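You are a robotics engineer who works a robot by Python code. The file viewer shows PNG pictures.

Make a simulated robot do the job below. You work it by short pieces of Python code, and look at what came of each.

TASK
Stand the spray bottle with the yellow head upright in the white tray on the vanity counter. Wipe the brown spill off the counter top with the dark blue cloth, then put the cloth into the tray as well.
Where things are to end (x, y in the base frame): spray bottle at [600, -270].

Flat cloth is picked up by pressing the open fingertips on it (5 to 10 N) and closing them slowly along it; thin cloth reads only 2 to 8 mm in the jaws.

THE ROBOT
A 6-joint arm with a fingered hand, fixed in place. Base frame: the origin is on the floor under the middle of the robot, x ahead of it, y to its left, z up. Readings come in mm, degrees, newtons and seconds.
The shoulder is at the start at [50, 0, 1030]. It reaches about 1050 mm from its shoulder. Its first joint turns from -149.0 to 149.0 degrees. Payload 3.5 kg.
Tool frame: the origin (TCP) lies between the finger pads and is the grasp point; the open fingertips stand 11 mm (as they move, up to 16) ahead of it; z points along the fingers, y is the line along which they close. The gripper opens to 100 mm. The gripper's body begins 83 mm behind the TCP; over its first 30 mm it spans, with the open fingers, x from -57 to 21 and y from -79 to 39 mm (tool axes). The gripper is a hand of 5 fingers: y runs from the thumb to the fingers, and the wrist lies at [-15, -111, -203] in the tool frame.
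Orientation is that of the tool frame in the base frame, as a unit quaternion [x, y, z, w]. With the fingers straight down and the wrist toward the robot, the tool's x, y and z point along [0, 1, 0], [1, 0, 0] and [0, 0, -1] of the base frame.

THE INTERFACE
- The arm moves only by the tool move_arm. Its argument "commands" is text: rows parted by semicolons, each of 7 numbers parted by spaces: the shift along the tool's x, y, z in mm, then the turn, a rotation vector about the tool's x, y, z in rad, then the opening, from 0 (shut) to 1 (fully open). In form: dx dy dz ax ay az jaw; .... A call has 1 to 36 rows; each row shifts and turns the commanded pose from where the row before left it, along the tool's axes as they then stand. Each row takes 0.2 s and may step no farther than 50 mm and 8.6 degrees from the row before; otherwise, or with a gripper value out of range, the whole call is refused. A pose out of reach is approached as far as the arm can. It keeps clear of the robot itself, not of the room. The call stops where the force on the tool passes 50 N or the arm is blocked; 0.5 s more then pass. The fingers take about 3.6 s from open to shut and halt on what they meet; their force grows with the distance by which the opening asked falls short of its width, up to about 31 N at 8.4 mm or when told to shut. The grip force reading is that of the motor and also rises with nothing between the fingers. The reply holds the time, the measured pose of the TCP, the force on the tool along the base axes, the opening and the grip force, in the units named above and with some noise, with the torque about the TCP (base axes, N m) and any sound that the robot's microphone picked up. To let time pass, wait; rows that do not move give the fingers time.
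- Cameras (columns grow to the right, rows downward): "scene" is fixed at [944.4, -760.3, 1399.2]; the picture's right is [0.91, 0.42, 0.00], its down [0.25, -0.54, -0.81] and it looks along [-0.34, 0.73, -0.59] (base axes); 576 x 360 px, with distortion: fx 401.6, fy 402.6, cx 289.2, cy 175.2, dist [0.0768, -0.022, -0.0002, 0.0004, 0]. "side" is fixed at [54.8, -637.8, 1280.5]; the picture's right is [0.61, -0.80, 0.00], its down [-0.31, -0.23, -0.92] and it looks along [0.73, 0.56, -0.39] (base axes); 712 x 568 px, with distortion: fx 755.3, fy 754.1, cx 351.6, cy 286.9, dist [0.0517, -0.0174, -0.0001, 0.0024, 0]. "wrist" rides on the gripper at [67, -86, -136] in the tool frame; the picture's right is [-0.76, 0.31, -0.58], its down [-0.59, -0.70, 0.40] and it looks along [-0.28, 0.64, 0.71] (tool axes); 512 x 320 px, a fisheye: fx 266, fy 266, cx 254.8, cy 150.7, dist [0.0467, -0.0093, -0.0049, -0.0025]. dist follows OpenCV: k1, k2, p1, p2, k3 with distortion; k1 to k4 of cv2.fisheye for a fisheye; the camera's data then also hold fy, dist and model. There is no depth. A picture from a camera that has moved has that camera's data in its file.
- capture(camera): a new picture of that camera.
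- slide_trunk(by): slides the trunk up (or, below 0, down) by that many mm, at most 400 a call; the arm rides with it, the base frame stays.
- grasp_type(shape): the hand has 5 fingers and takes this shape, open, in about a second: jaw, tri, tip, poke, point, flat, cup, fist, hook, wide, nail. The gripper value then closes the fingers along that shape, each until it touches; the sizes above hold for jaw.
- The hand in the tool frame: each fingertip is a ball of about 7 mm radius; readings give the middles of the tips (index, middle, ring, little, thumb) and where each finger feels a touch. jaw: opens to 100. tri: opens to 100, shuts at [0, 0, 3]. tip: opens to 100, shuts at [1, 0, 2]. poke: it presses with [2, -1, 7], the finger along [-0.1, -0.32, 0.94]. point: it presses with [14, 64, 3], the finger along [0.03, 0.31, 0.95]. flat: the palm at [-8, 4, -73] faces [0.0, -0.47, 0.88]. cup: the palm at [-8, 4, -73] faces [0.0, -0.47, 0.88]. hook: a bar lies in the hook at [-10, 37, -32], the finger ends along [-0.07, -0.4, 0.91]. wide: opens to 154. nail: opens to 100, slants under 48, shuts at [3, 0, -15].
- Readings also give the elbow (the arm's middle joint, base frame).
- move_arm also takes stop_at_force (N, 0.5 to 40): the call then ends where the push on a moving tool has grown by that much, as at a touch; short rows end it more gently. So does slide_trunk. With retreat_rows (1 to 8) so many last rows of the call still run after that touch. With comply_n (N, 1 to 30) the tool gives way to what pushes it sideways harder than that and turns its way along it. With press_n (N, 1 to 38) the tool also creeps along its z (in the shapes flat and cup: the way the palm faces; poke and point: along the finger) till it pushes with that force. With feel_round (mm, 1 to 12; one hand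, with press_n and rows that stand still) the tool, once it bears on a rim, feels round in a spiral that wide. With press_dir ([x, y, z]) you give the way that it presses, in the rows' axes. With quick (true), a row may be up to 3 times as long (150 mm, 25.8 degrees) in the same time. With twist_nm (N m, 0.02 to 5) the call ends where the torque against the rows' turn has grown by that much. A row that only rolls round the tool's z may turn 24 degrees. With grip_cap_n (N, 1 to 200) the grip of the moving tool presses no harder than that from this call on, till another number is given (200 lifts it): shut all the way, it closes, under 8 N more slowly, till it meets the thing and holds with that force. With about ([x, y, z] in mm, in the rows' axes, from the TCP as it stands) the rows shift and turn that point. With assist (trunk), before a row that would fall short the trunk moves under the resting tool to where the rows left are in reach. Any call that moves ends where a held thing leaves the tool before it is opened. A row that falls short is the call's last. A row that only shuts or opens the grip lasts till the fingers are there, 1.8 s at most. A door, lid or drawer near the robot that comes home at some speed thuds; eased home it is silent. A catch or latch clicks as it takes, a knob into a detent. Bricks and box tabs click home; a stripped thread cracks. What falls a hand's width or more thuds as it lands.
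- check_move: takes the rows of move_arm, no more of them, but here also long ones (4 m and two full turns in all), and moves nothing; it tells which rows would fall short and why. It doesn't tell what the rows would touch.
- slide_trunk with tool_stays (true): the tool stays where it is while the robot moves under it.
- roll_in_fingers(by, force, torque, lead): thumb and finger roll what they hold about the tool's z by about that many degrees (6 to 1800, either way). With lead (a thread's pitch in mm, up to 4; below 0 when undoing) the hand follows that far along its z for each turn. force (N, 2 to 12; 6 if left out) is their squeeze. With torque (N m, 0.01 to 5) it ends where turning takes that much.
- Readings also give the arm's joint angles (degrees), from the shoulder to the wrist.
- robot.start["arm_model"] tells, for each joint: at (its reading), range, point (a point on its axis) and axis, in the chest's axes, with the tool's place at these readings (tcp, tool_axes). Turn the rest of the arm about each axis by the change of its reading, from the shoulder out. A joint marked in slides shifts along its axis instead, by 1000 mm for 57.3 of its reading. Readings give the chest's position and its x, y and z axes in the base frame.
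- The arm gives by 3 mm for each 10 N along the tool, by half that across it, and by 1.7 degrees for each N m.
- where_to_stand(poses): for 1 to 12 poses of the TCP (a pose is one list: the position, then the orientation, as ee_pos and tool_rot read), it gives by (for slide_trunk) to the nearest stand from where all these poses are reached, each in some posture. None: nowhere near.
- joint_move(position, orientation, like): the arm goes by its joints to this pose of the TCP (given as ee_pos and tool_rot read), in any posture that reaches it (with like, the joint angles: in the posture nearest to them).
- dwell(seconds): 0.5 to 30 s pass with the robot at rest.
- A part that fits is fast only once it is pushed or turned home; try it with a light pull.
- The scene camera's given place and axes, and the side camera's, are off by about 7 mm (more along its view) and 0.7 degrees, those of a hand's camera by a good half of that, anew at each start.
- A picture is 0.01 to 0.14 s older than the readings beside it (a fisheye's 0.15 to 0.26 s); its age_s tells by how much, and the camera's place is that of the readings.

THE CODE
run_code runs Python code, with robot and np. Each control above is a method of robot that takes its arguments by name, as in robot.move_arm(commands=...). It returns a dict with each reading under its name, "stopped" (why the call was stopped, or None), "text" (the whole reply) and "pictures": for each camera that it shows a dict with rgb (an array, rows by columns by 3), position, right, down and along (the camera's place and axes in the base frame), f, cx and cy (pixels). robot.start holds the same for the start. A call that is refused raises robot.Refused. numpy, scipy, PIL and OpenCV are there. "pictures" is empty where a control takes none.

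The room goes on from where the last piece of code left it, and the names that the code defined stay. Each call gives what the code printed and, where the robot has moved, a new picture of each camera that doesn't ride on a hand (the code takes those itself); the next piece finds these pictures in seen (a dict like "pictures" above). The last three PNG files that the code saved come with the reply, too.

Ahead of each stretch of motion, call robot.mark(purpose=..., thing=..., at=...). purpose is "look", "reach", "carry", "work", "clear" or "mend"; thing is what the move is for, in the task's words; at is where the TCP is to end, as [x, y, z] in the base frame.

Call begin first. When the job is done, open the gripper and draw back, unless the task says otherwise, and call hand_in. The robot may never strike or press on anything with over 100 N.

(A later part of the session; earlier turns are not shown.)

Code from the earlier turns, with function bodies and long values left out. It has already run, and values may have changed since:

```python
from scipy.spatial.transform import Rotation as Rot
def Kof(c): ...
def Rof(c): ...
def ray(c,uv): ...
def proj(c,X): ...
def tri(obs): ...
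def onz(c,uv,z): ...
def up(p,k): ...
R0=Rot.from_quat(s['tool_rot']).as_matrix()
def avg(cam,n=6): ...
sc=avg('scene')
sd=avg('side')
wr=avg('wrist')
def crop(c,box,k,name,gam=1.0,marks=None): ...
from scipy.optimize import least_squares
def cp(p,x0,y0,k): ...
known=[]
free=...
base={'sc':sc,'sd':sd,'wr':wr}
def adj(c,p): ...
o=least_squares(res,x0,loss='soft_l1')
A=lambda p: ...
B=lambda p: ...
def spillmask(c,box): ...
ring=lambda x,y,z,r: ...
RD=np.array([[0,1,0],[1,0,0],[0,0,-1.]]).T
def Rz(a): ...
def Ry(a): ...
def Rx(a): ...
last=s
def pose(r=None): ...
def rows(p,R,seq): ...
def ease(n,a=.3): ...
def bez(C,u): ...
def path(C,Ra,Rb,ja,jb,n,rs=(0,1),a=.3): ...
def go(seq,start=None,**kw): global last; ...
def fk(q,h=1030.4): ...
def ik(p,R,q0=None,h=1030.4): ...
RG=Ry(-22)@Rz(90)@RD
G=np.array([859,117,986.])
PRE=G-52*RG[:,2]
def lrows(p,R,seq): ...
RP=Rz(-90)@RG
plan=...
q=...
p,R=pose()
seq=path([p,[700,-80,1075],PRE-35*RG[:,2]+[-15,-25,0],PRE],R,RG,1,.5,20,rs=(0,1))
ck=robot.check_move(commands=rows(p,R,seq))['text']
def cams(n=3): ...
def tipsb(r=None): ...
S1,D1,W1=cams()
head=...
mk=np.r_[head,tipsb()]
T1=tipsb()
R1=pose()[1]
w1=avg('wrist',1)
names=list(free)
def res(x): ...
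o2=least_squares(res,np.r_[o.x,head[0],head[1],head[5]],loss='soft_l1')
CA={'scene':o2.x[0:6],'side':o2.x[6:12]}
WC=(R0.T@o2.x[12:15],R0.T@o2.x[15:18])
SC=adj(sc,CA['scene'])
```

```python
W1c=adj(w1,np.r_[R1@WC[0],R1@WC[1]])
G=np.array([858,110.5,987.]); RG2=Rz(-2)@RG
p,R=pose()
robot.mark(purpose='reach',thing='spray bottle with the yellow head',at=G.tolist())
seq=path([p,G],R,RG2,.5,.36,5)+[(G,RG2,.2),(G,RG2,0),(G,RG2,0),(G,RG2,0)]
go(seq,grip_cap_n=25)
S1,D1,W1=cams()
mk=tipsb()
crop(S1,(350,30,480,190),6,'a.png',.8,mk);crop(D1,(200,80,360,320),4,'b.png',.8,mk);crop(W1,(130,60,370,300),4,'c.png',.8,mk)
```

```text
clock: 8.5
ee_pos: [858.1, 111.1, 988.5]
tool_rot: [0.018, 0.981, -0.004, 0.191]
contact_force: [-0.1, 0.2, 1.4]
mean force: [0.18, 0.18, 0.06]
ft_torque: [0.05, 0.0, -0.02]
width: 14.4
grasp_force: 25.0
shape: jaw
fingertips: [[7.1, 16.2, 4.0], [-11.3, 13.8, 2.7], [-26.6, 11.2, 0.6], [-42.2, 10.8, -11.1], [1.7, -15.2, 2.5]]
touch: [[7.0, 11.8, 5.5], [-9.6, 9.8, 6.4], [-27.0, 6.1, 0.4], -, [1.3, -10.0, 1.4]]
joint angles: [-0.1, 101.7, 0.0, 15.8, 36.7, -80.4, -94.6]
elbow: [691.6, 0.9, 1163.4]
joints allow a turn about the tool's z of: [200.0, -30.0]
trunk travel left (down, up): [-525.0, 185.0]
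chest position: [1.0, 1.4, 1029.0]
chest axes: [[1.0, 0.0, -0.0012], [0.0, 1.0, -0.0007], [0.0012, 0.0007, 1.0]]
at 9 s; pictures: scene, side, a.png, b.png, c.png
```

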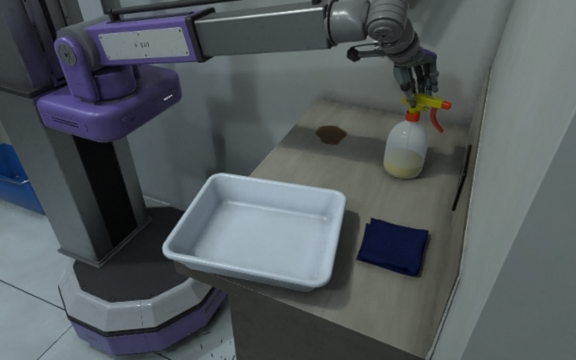

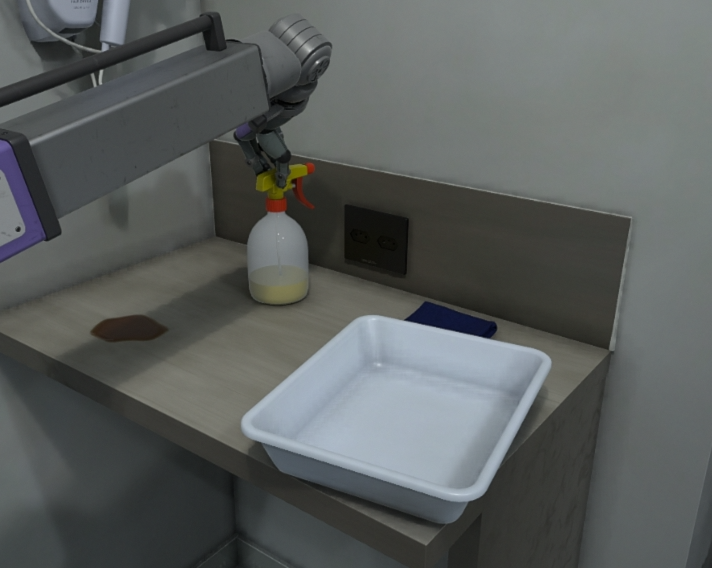

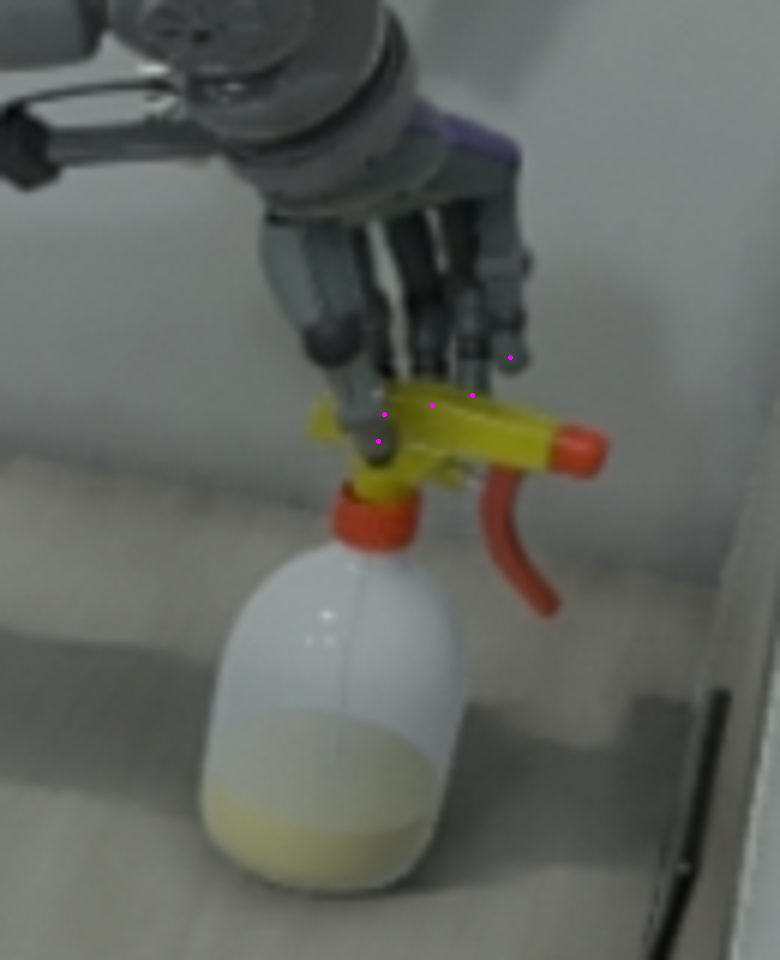

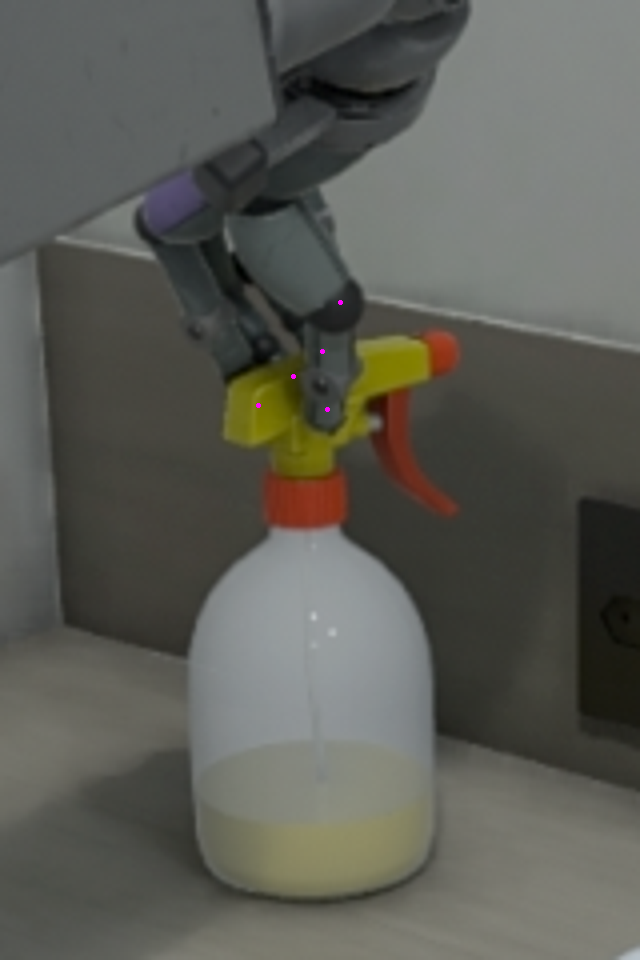

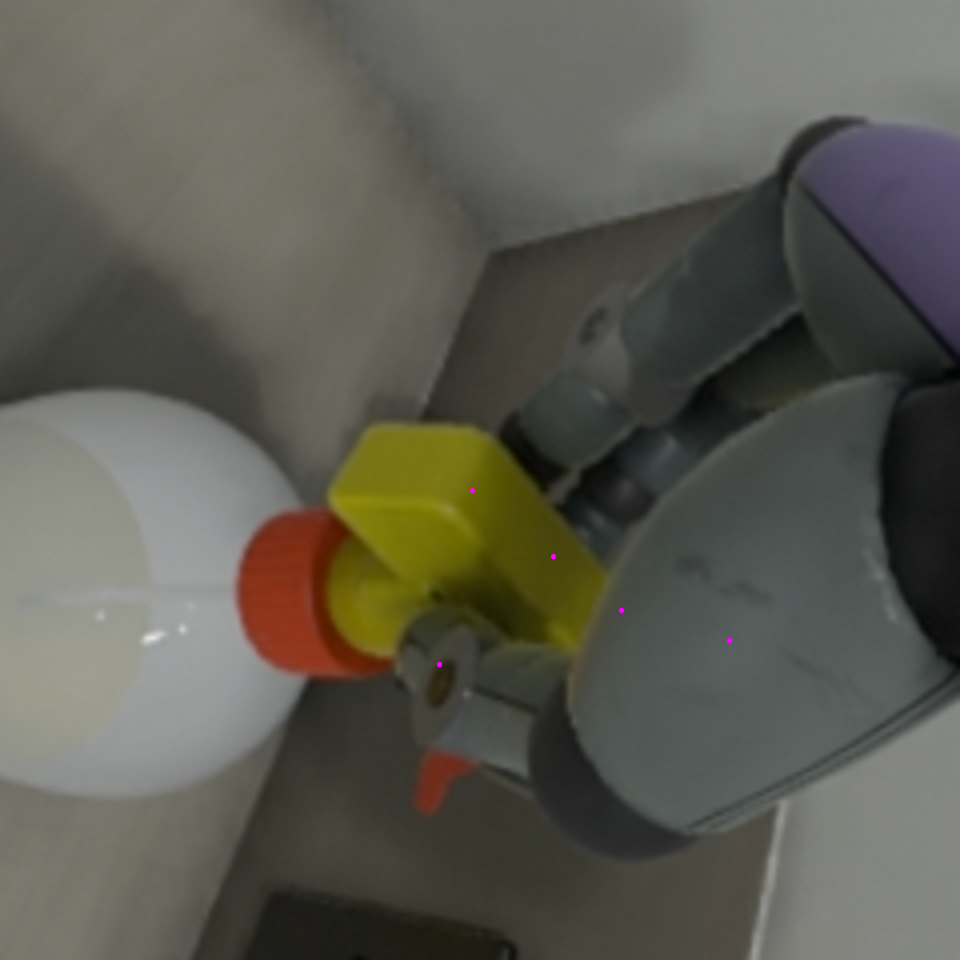

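```python
p,R=pose(); pg,Rg=p.copy(),R.copy(); Wg=W1
offb=np.array([859.5,111,798])-p   # bottle base from the TCP
RP=Rz(-88)@R; PL=np.array([600,-270,801])-Rz(-88)@offb; print(PL)
seq=path([p,p+[0,0,130],[760,-30,1105],PL+[0,0,185],PL+[0,0,25]],R,RP,0,0,26,rs=(.06,.9))
for a,b,j in seq[::2]: print(a+[0,0,offb[2]])
ck=robot.check_move(commands=rows(p,R,seq))['text'];print(ck)
clear=min(a[2]+offb[2]-863 for a,b,j in seq if -215<a[1]<-60);print(clear)
assert ck.startswith('every') and clear>20
robot.mark(purpose='carry',thing='spray bottle with the yellow head',at=PL.tolist())
go(seq)
S1,D1,W1=cams()
p,R=pose(); bb=p+R@Rg.T@offb; print(bb)
mk=np.r_[ring(bb[0],bb[1],bb[2]+10,46),ring(bb[0],bb[1],bb[2]+83,46),ring(bb[0],bb[1],bb[2]+150,16)]
crop(S1,(130,50,370,300),4,'a.png',.8,mk);crop(D1,(230,150,570,540),3,'b.png',.8,mk);crop(W1,(70,60,370,300),4,'c.png',.8,mk)
```

```text
[ 600.1 -268.6  991.5]
[858.1 111.1 800.8]
[856.6 108.9 822.5]
[846.2  94.  857.9]
[822.4  59.3 888. ]
[792.6  15.8 906.7]
[761.8 -29.5 918. ]
[730.5 -75.5 924.6]
[ 699.1 -121.8  926.8]
[ 667.8 -168.1  923.6]
[ 637.2 -213.3  911.6]
[ 612.5 -250.1  885.1]
[ 601.7 -266.2  850.4]
[ 600.1 -268.6  828.8]
every row is in reach
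fingertips at the last pose, as now bent (base frame): [[615.0, -264.0, 1009.0], [613.0, -279.0, 1016.0], [610.0, -294.0, 1025.0], [610.0, -304.0, 1041.0], [584.0, -268.0, 1013.0]]
48.62105183396261
clock: 14.8
ee_pos: [600.1, -268.3, 1015.7]
tool_rot: [0.692, 0.696, -0.134, 0.136]
contact_force: [-0.1, 0.2, -1.8]
ft_torque: [0.03, -0.05, -0.02]
width: 9.6
grasp_force: 24.8
shape: jaw
fingertips: [[7.1, 11.8, 3.9], [-9.0, 12.1, 3.8], [-26.6, 11.2, 0.6], [-43.0, 8.8, -11.2], [1.5, -14.6, 2.5]]
touch: [[6.9, 9.4, 4.4], [-9.4, 7.1, 3.6], [-26.1, 7.0, 2.1], -, [0.8, -9.4, 3.2]]
joint angles: [25.3, 110.3, 0.0, 2.1, -0.5, -67.9, -33.0]
elbow: [401.9, -165.0, 1174.3]
joints allow a turn about the tool's z of: [130.0, -40.0]
trunk travel left (down, up): [-525.0, 185.0]
chest position: [1.0, -0.5, 1029.3]
chest axes: [[1.0, 0.0, -0.0007], [0.0, 1.0, -0.0001], [0.0007, 0.0001, 1.0]]
[ 600.6 -269.6  825.2]
at 17 s; pictures: scene, side, a.png, b.png, c.png
```

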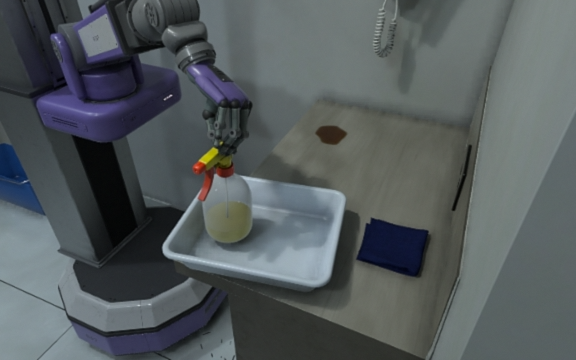

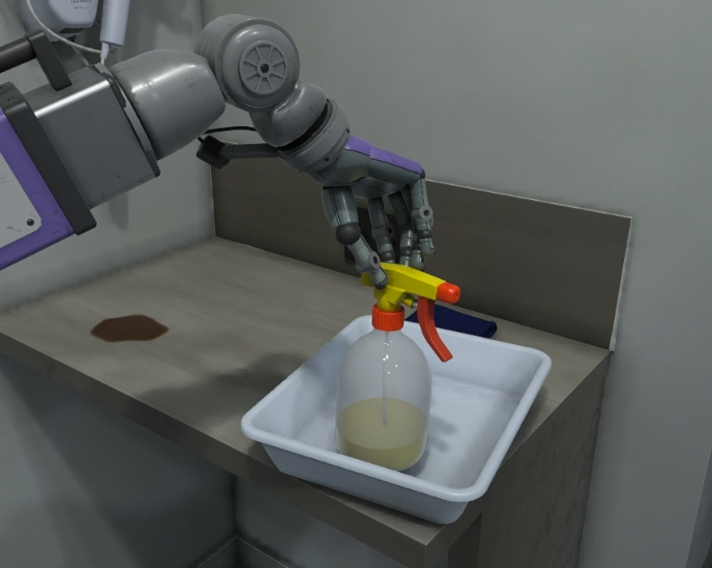

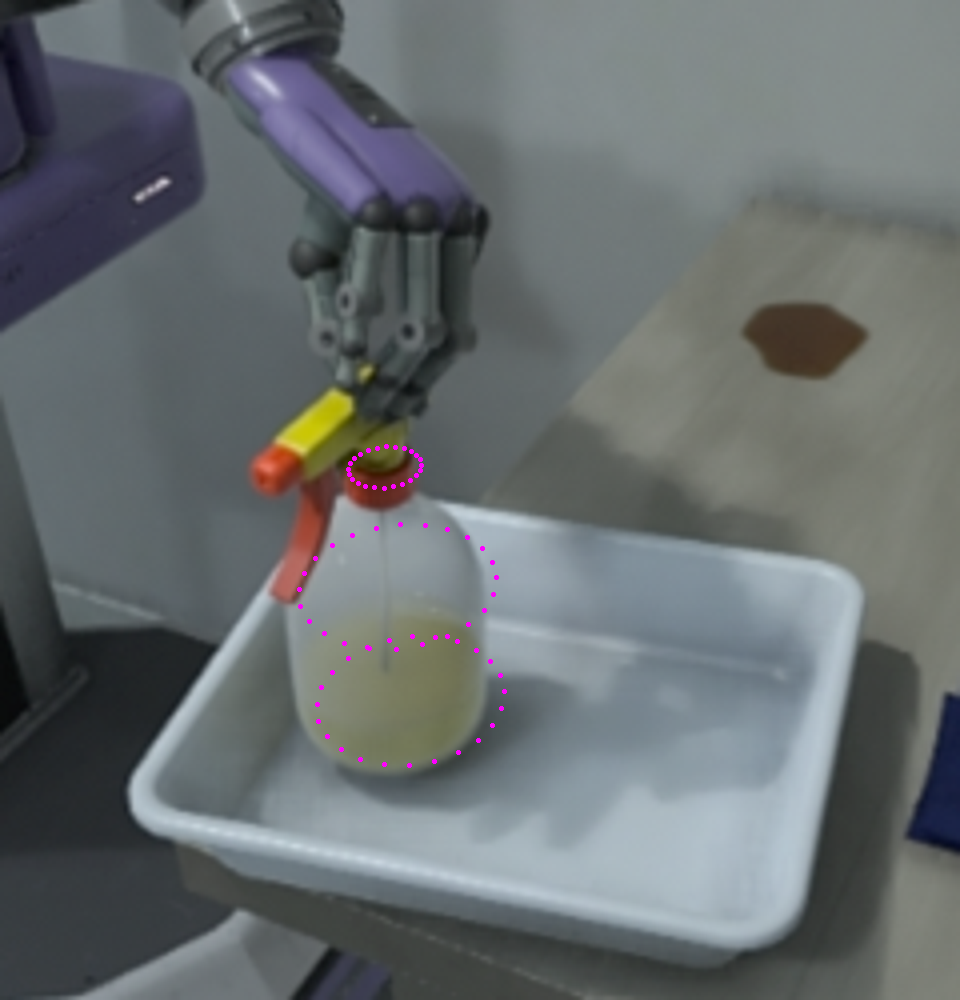

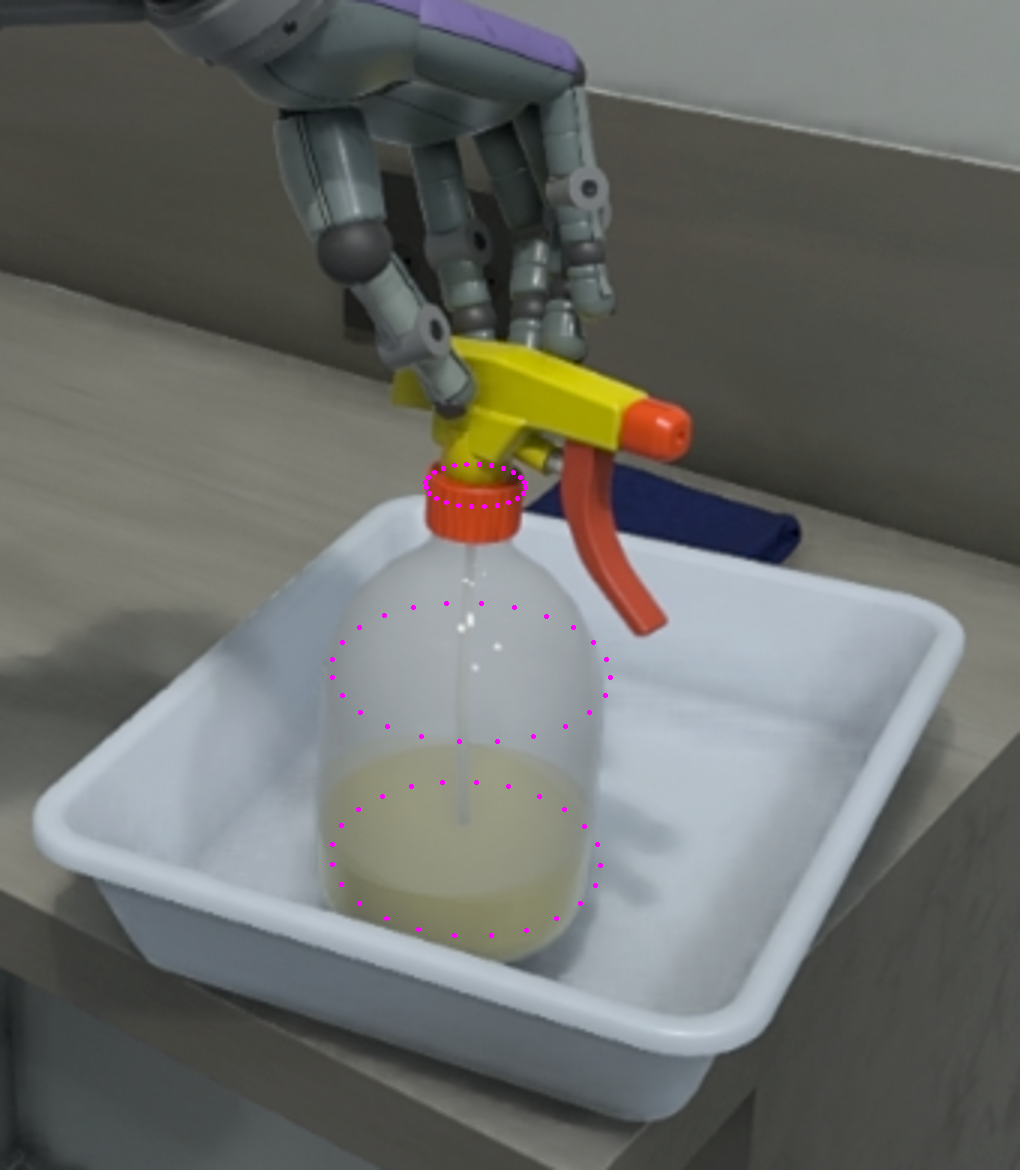

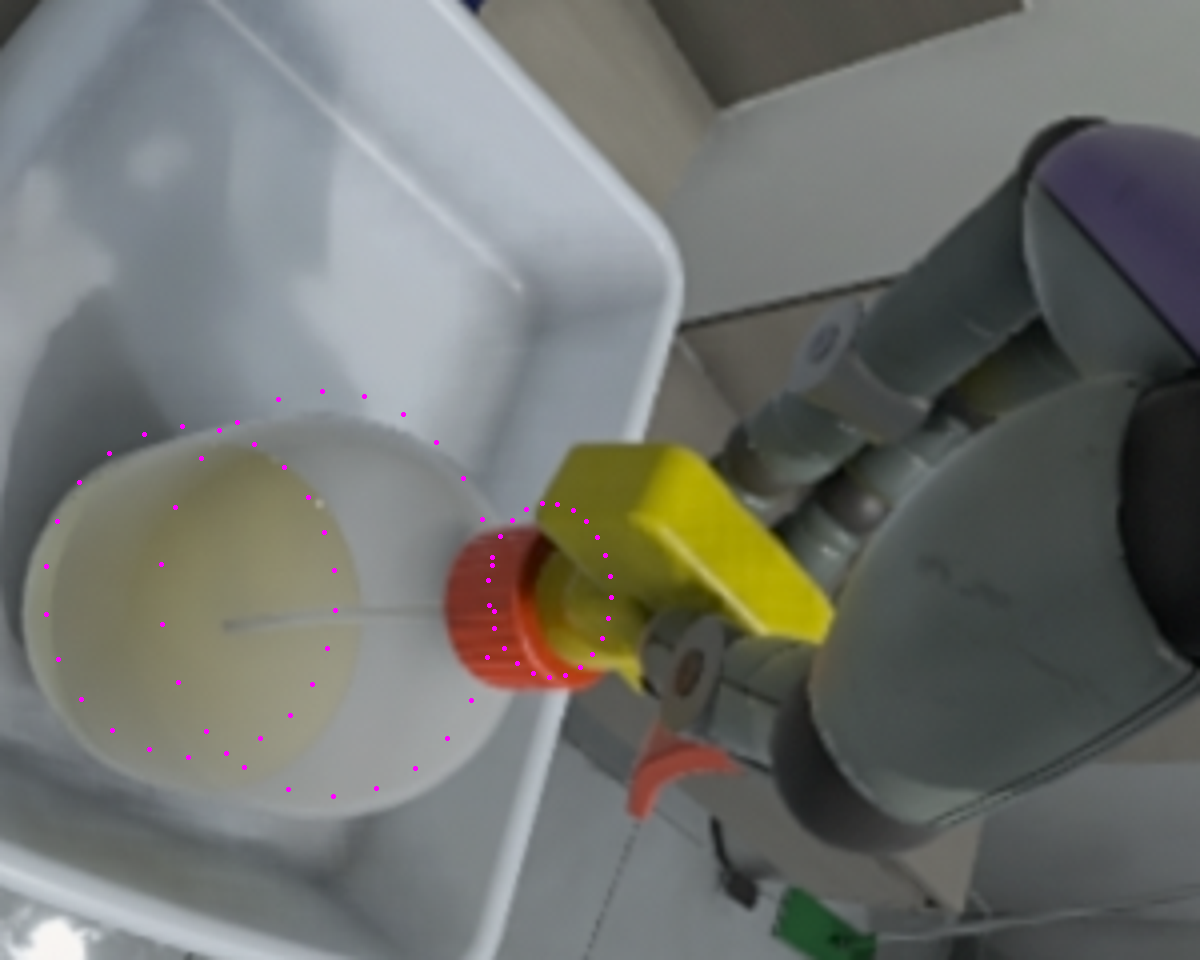

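```python
p,R=pose()
tgt=np.array([605.5,-268,990.])
robot.mark(purpose='carry',thing='spray bottle with the yellow head',at=[605.5,-268,994])
seq=[(np.array([603,-268,1011.]),R,0),(np.array([605,-268,1006.]),R,0),(np.array([605.5,-268,1002.]),R,0)]+[(np.array([605.5,-268,z]),R,0) for z in np.arange(999.5,986,-2)]
go(seq,stop_at_force=3)
S1,D1,W1=cams(1)
bb=np.array([600,-270,801.])
mk=np.r_[ring(bb[0],bb[1],bb[2]+10,46),ring(bb[0],bb[1],bb[2]+83,46),ring(bb[0],bb[1],bb[2]+150,16)]
crop(S1,(130,50,370,300),4,'a.png',.8,mk);crop(D1,(230,150,570,540),3,'b.png',.8,mk);crop(W1,(70,60,370,300),4,'c.png',.8,mk)
```

```text
clock: 19.0
ee_pos: [604.9, -268.0, 1000.3]
tool_rot: [0.692, 0.696, -0.134, 0.136]
contact_force: [-0.4, -0.1, -0.3]
ft_torque: [0.0, -0.01, -0.05]
width: 7.7
grasp_force: 24.6
shape: jaw
fingertips: [[7.7, 10.6, 3.1], [-10.8, 10.5, 4.2], [-26.4, 10.1, -0.1], [-43.0, 8.8, -11.2], [1.2, -15.3, 3.1]]
touch: [[7.5, 7.6, 3.3], [-10.2, 7.6, 3.0], [-26.3, 6.8, 2.1], -, [1.1, -9.8, 2.9]]
joint angles: [25.1, 108.5, 0.0, 2.0, -0.7, -66.1, -32.7]
elbow: [408.2, -168.4, 1159.8]
joints allow a turn about the tool's z of: [130.0, -40.0]
trunk travel left (down, up): [-525.0, 185.0]
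chest position: [0.9, -0.5, 1029.3]
chest axes: [[1.0, 0.0, -0.0006], [0.0, 1.0, -0.0001], [0.0006, 0.0001, 1.0]]
stopped in row 7: the force on the tool changed by as much as was asked; the commanded pose now lies on the row's line, as far along as the tool got
at 19 s; pictures: scene, side, a.png, b.png, c.png
```

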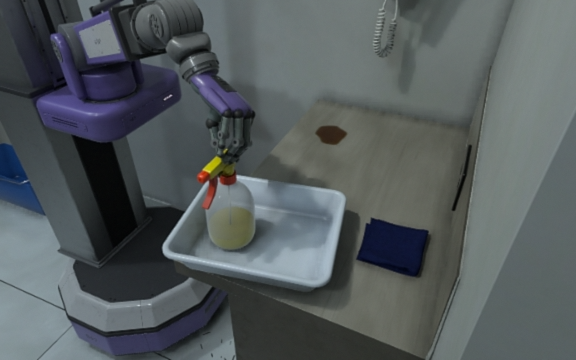

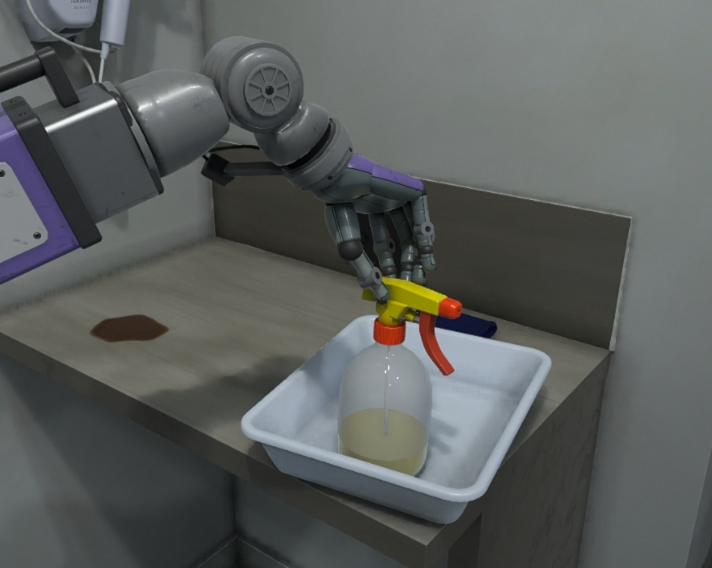

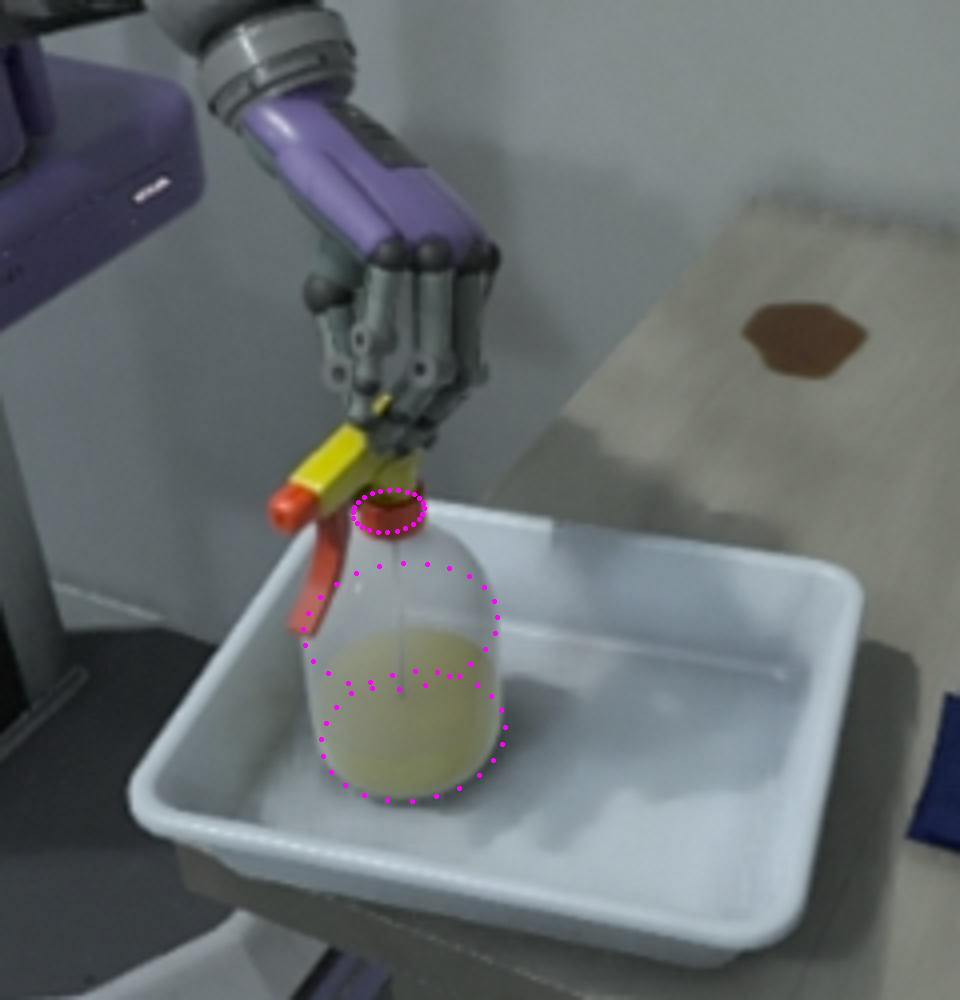

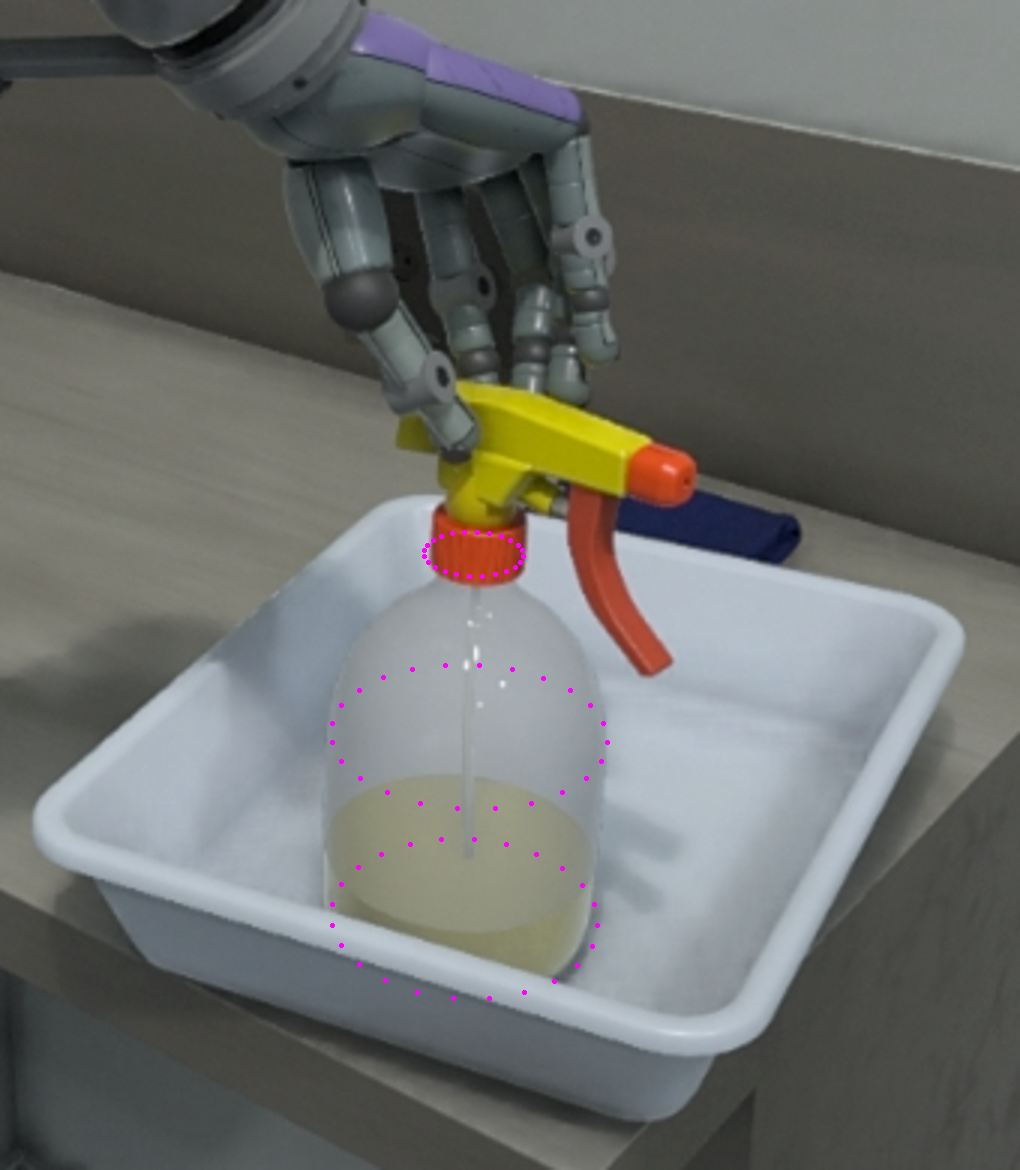

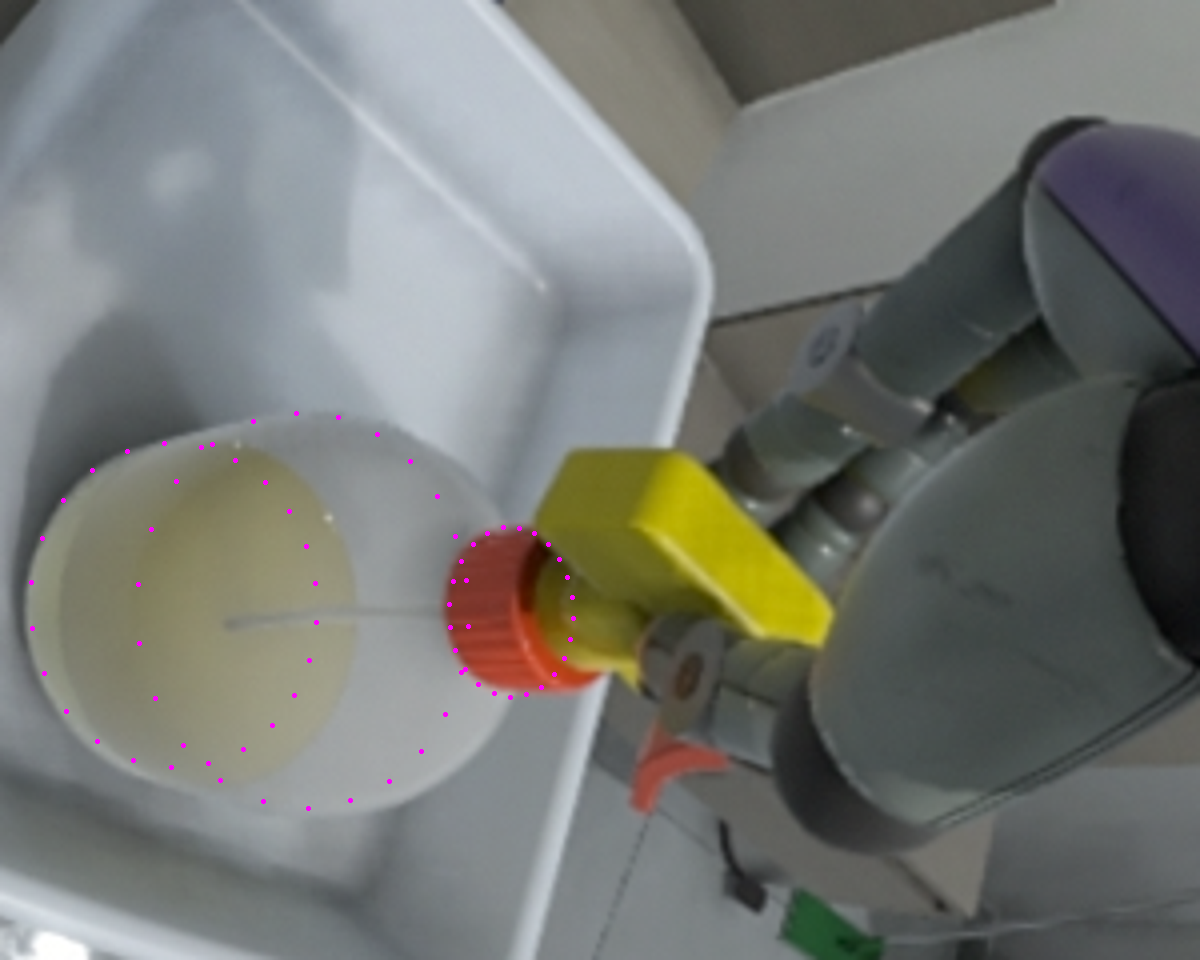

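```python
ZC=798
cl=np.array([onz(SC,cp(p_,345,205,10),ZC+9) for p_ in [(263,125),(213,182),(113,545),(715,712),(835,258)]]);print(cl)
p,R=pose()
UP=p+[0,14,48]
robot.mark(purpose='clear',thing='spray bottle with the yellow head',at=UP.tolist())
p1=p+[-1,0,-1]
go([(p1,R,.15),(p1,R,.25),(p1,R,.45)]+path([p1,UP],R,R,.45,.6,4))
S1,D1,W1=cams(1)
crop(S1,(130,50,370,300),4,'a.png',.8,mk);crop(D1,(230,150,570,540),3,'b.png',.8,mk)
```

```text
[[ 840.1 -103.4  807. ]
 [ 835.3 -125.   807. ]
 [ 845.3 -229.8  807. ]
 [ 954.8 -222.   807. ]
 [ 955.8  -93.7  807. ]]
clock: 22.2
ee_pos: [604.4, -254.0, 1046.3]
tool_rot: [0.693, 0.695, -0.134, 0.137]
contact_force: [-0.5, 0.4, -0.3]
ft_torque: [-0.05, -0.01, 0.01]
width: 58.5
grasp_force: 0.1
shape: jaw
fingertips: [[5.3, 36.7, 3.9], [-11.5, 37.7, 4.1], [-28.0, 36.7, -0.3], [-42.7, 37.4, -13.7], [0.1, -38.5, 2.9]]
joint angles: [23.6, 113.6, 0.0, 2.6, -1.8, -71.2, -31.4]
elbow: [408.6, -157.9, 1203.0]
joints allow a turn about the tool's z of: [130.0, -30.0]
trunk travel left (down, up): [-525.0, 185.0]
chest position: [0.8, -0.4, 1029.3]
chest axes: [[1.0, 0.0, -0.0005], [0.0, 1.0, -0.0002], [0.0005, 0.0002, 1.0]]
at 22 s; pictures: scene, side, a.png, b.png
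```

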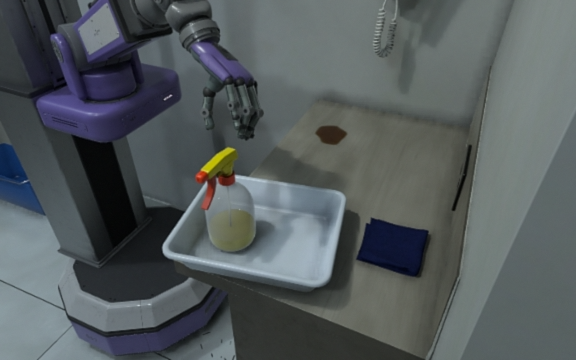

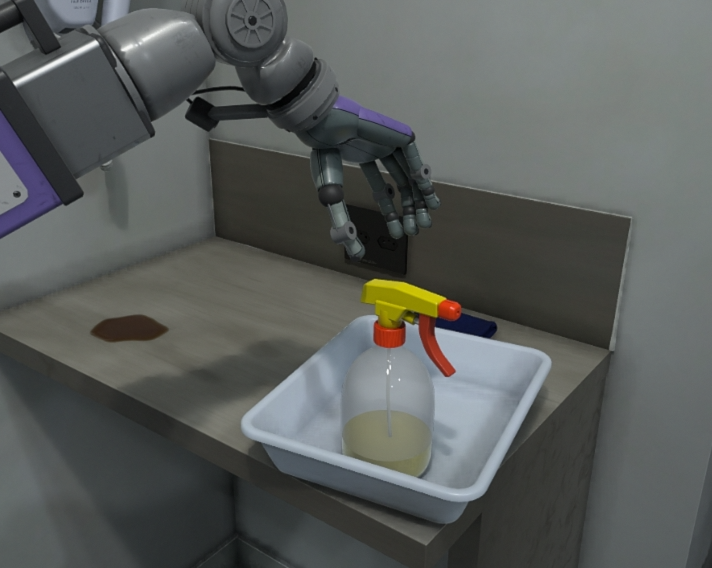

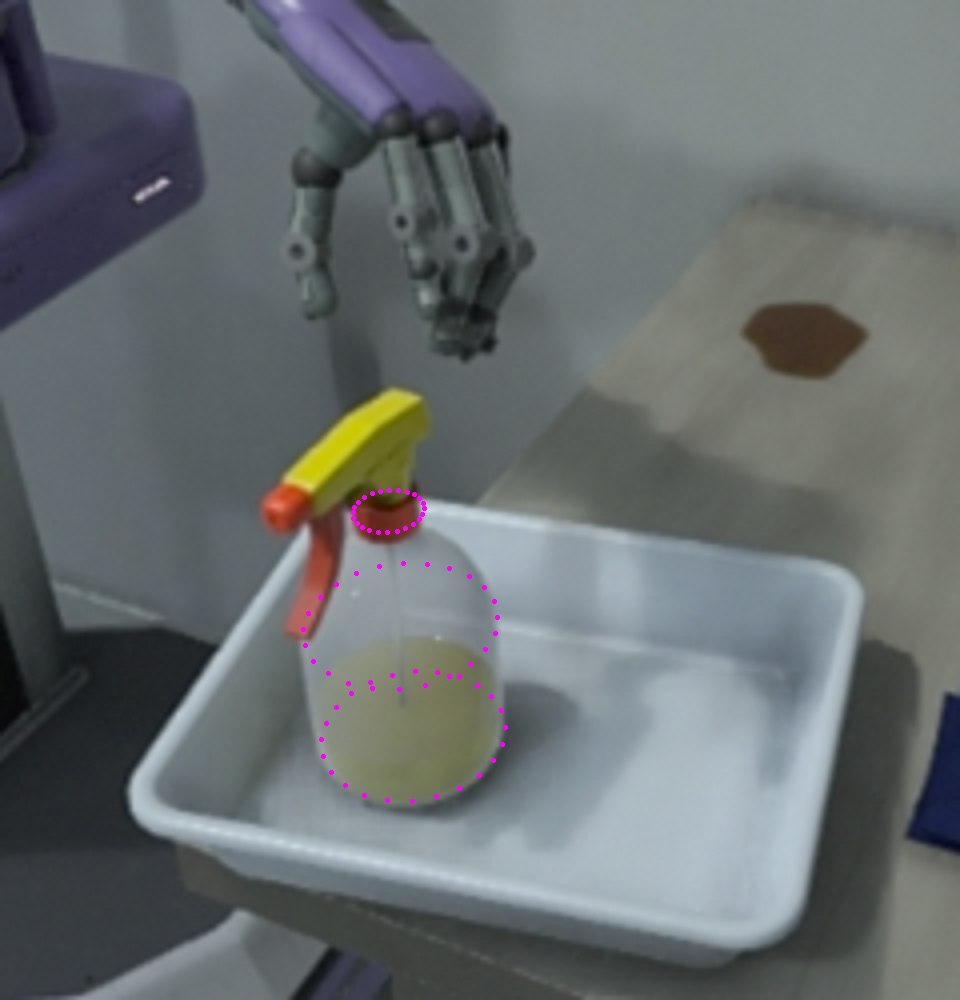

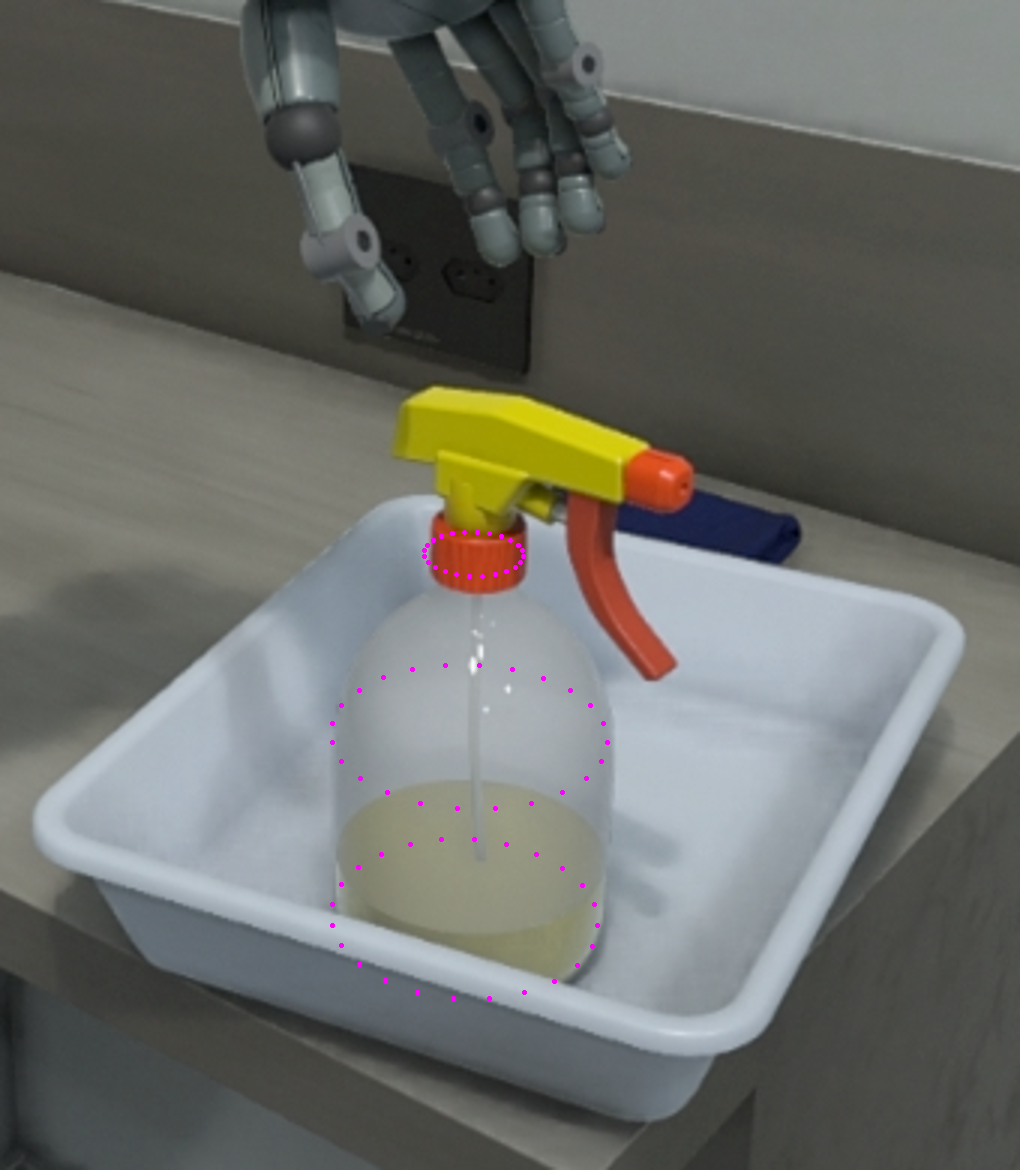

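```python
p,R=pose()
RC=Rz(3)@RD; CP=np.array([898,-156,850.])
seq=path([p,[740,-190,1070],[890,-156,990],CP],R,RC,.6,.8,16,rs=(0,.8))
for a,b,j in seq[::2]: print(a,a+b@[0,-55,10],a+b@[-15,-111,-203])
ck=robot.check_move(commands=rows(p,R,seq))['text'];print(ck)
assert ck.startswith('every')
robot.mark(purpose='reach',thing='dark blue cloth',at=[898,-156,815])
go(seq)
S1,D1,W1=cams(4)
tb=tipsb(); tb[:,2]=808
mk2=np.r_[cl,tb]
crop(S1,(300,130,480,300),6,'a.png',.6,mk2);crop(D1,(350,200,570,400),4,'b.png',.6,mk2);crop(W1,(110,60,370,310),4,'c.png',.55,mk2)
```

```text
[ 609.2 -251.7 1047.1] [ 554.3 -255.7 1037.6] [ 497.3 -191.  1240.8]
[ 645.2 -235.8 1050.3] [ 590.3 -239.6 1040.8] [ 533.3 -184.7 1246.9]
[ 703.4 -212.8 1045.9] [ 648.4 -216.4 1036.2] [ 591.6 -177.3 1245.9]
[ 763.2 -192.1 1028.1] [ 708.3 -195.5 1018.3] [ 651.7 -173.1 1230.5]
[ 818.2 -175.4  996.3] [ 763.3 -178.6  986.4] [ 707.2 -173.1 1199.9]
[ 863.1 -163.5  950. ] [ 808.2 -166.4  940.1] [ 752.8 -177.9 1153.4]
[ 890.4 -157.2  894.1] [ 835.4 -160.1  884.1] [ 780.3 -178.  1097.1]
[ 897.6 -156.   855.4] [ 842.7 -158.9  845.4] [ 787.6 -176.8 1058.4]
every row is in reach
fingertips at the last pose, as now bent (base frame): [[934.0, -148.0, 845.0], [935.0, -165.0, 845.0], [936.0, -182.0, 849.0], [938.0, -197.0, 863.0], [860.0, -158.0, 847.0]]
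clock: 25.8
ee_pos: [897.6, -157.9, 848.0]
tool_rot: [0.689, 0.725, -0.002, -0.003]
contact_force: [0.0, 0.5, 0.7]
ft_torque: [0.01, -0.04, 0.01]
width: 79.4
grasp_force: 0.0
shape: jaw
fingertips: [[6.3, 46.6, 2.9], [-11.1, 47.3, 4.5], [-28.3, 47.1, 1.0], [-42.9, 45.1, -16.4], [0.9, -48.2, 3.0]]
joint angles: [13.6, 91.8, 0.0, 16.0, 11.8, -56.9, -19.8]
elbow: [692.6, -156.3, 1051.2]
joints allow a turn about the tool's z of: [80.0, -40.0]
trunk travel left (down, up): [-525.0, 185.0]
chest position: [1.0, 1.2, 1029.7]
chest axes: [[1.0, 0.0, -0.0012], [0.0, 1.0, -0.0002], [0.0012, 0.0002, 1.0]]
at 26 s; pictures: scene, side, a.png, b.png, c.png
```

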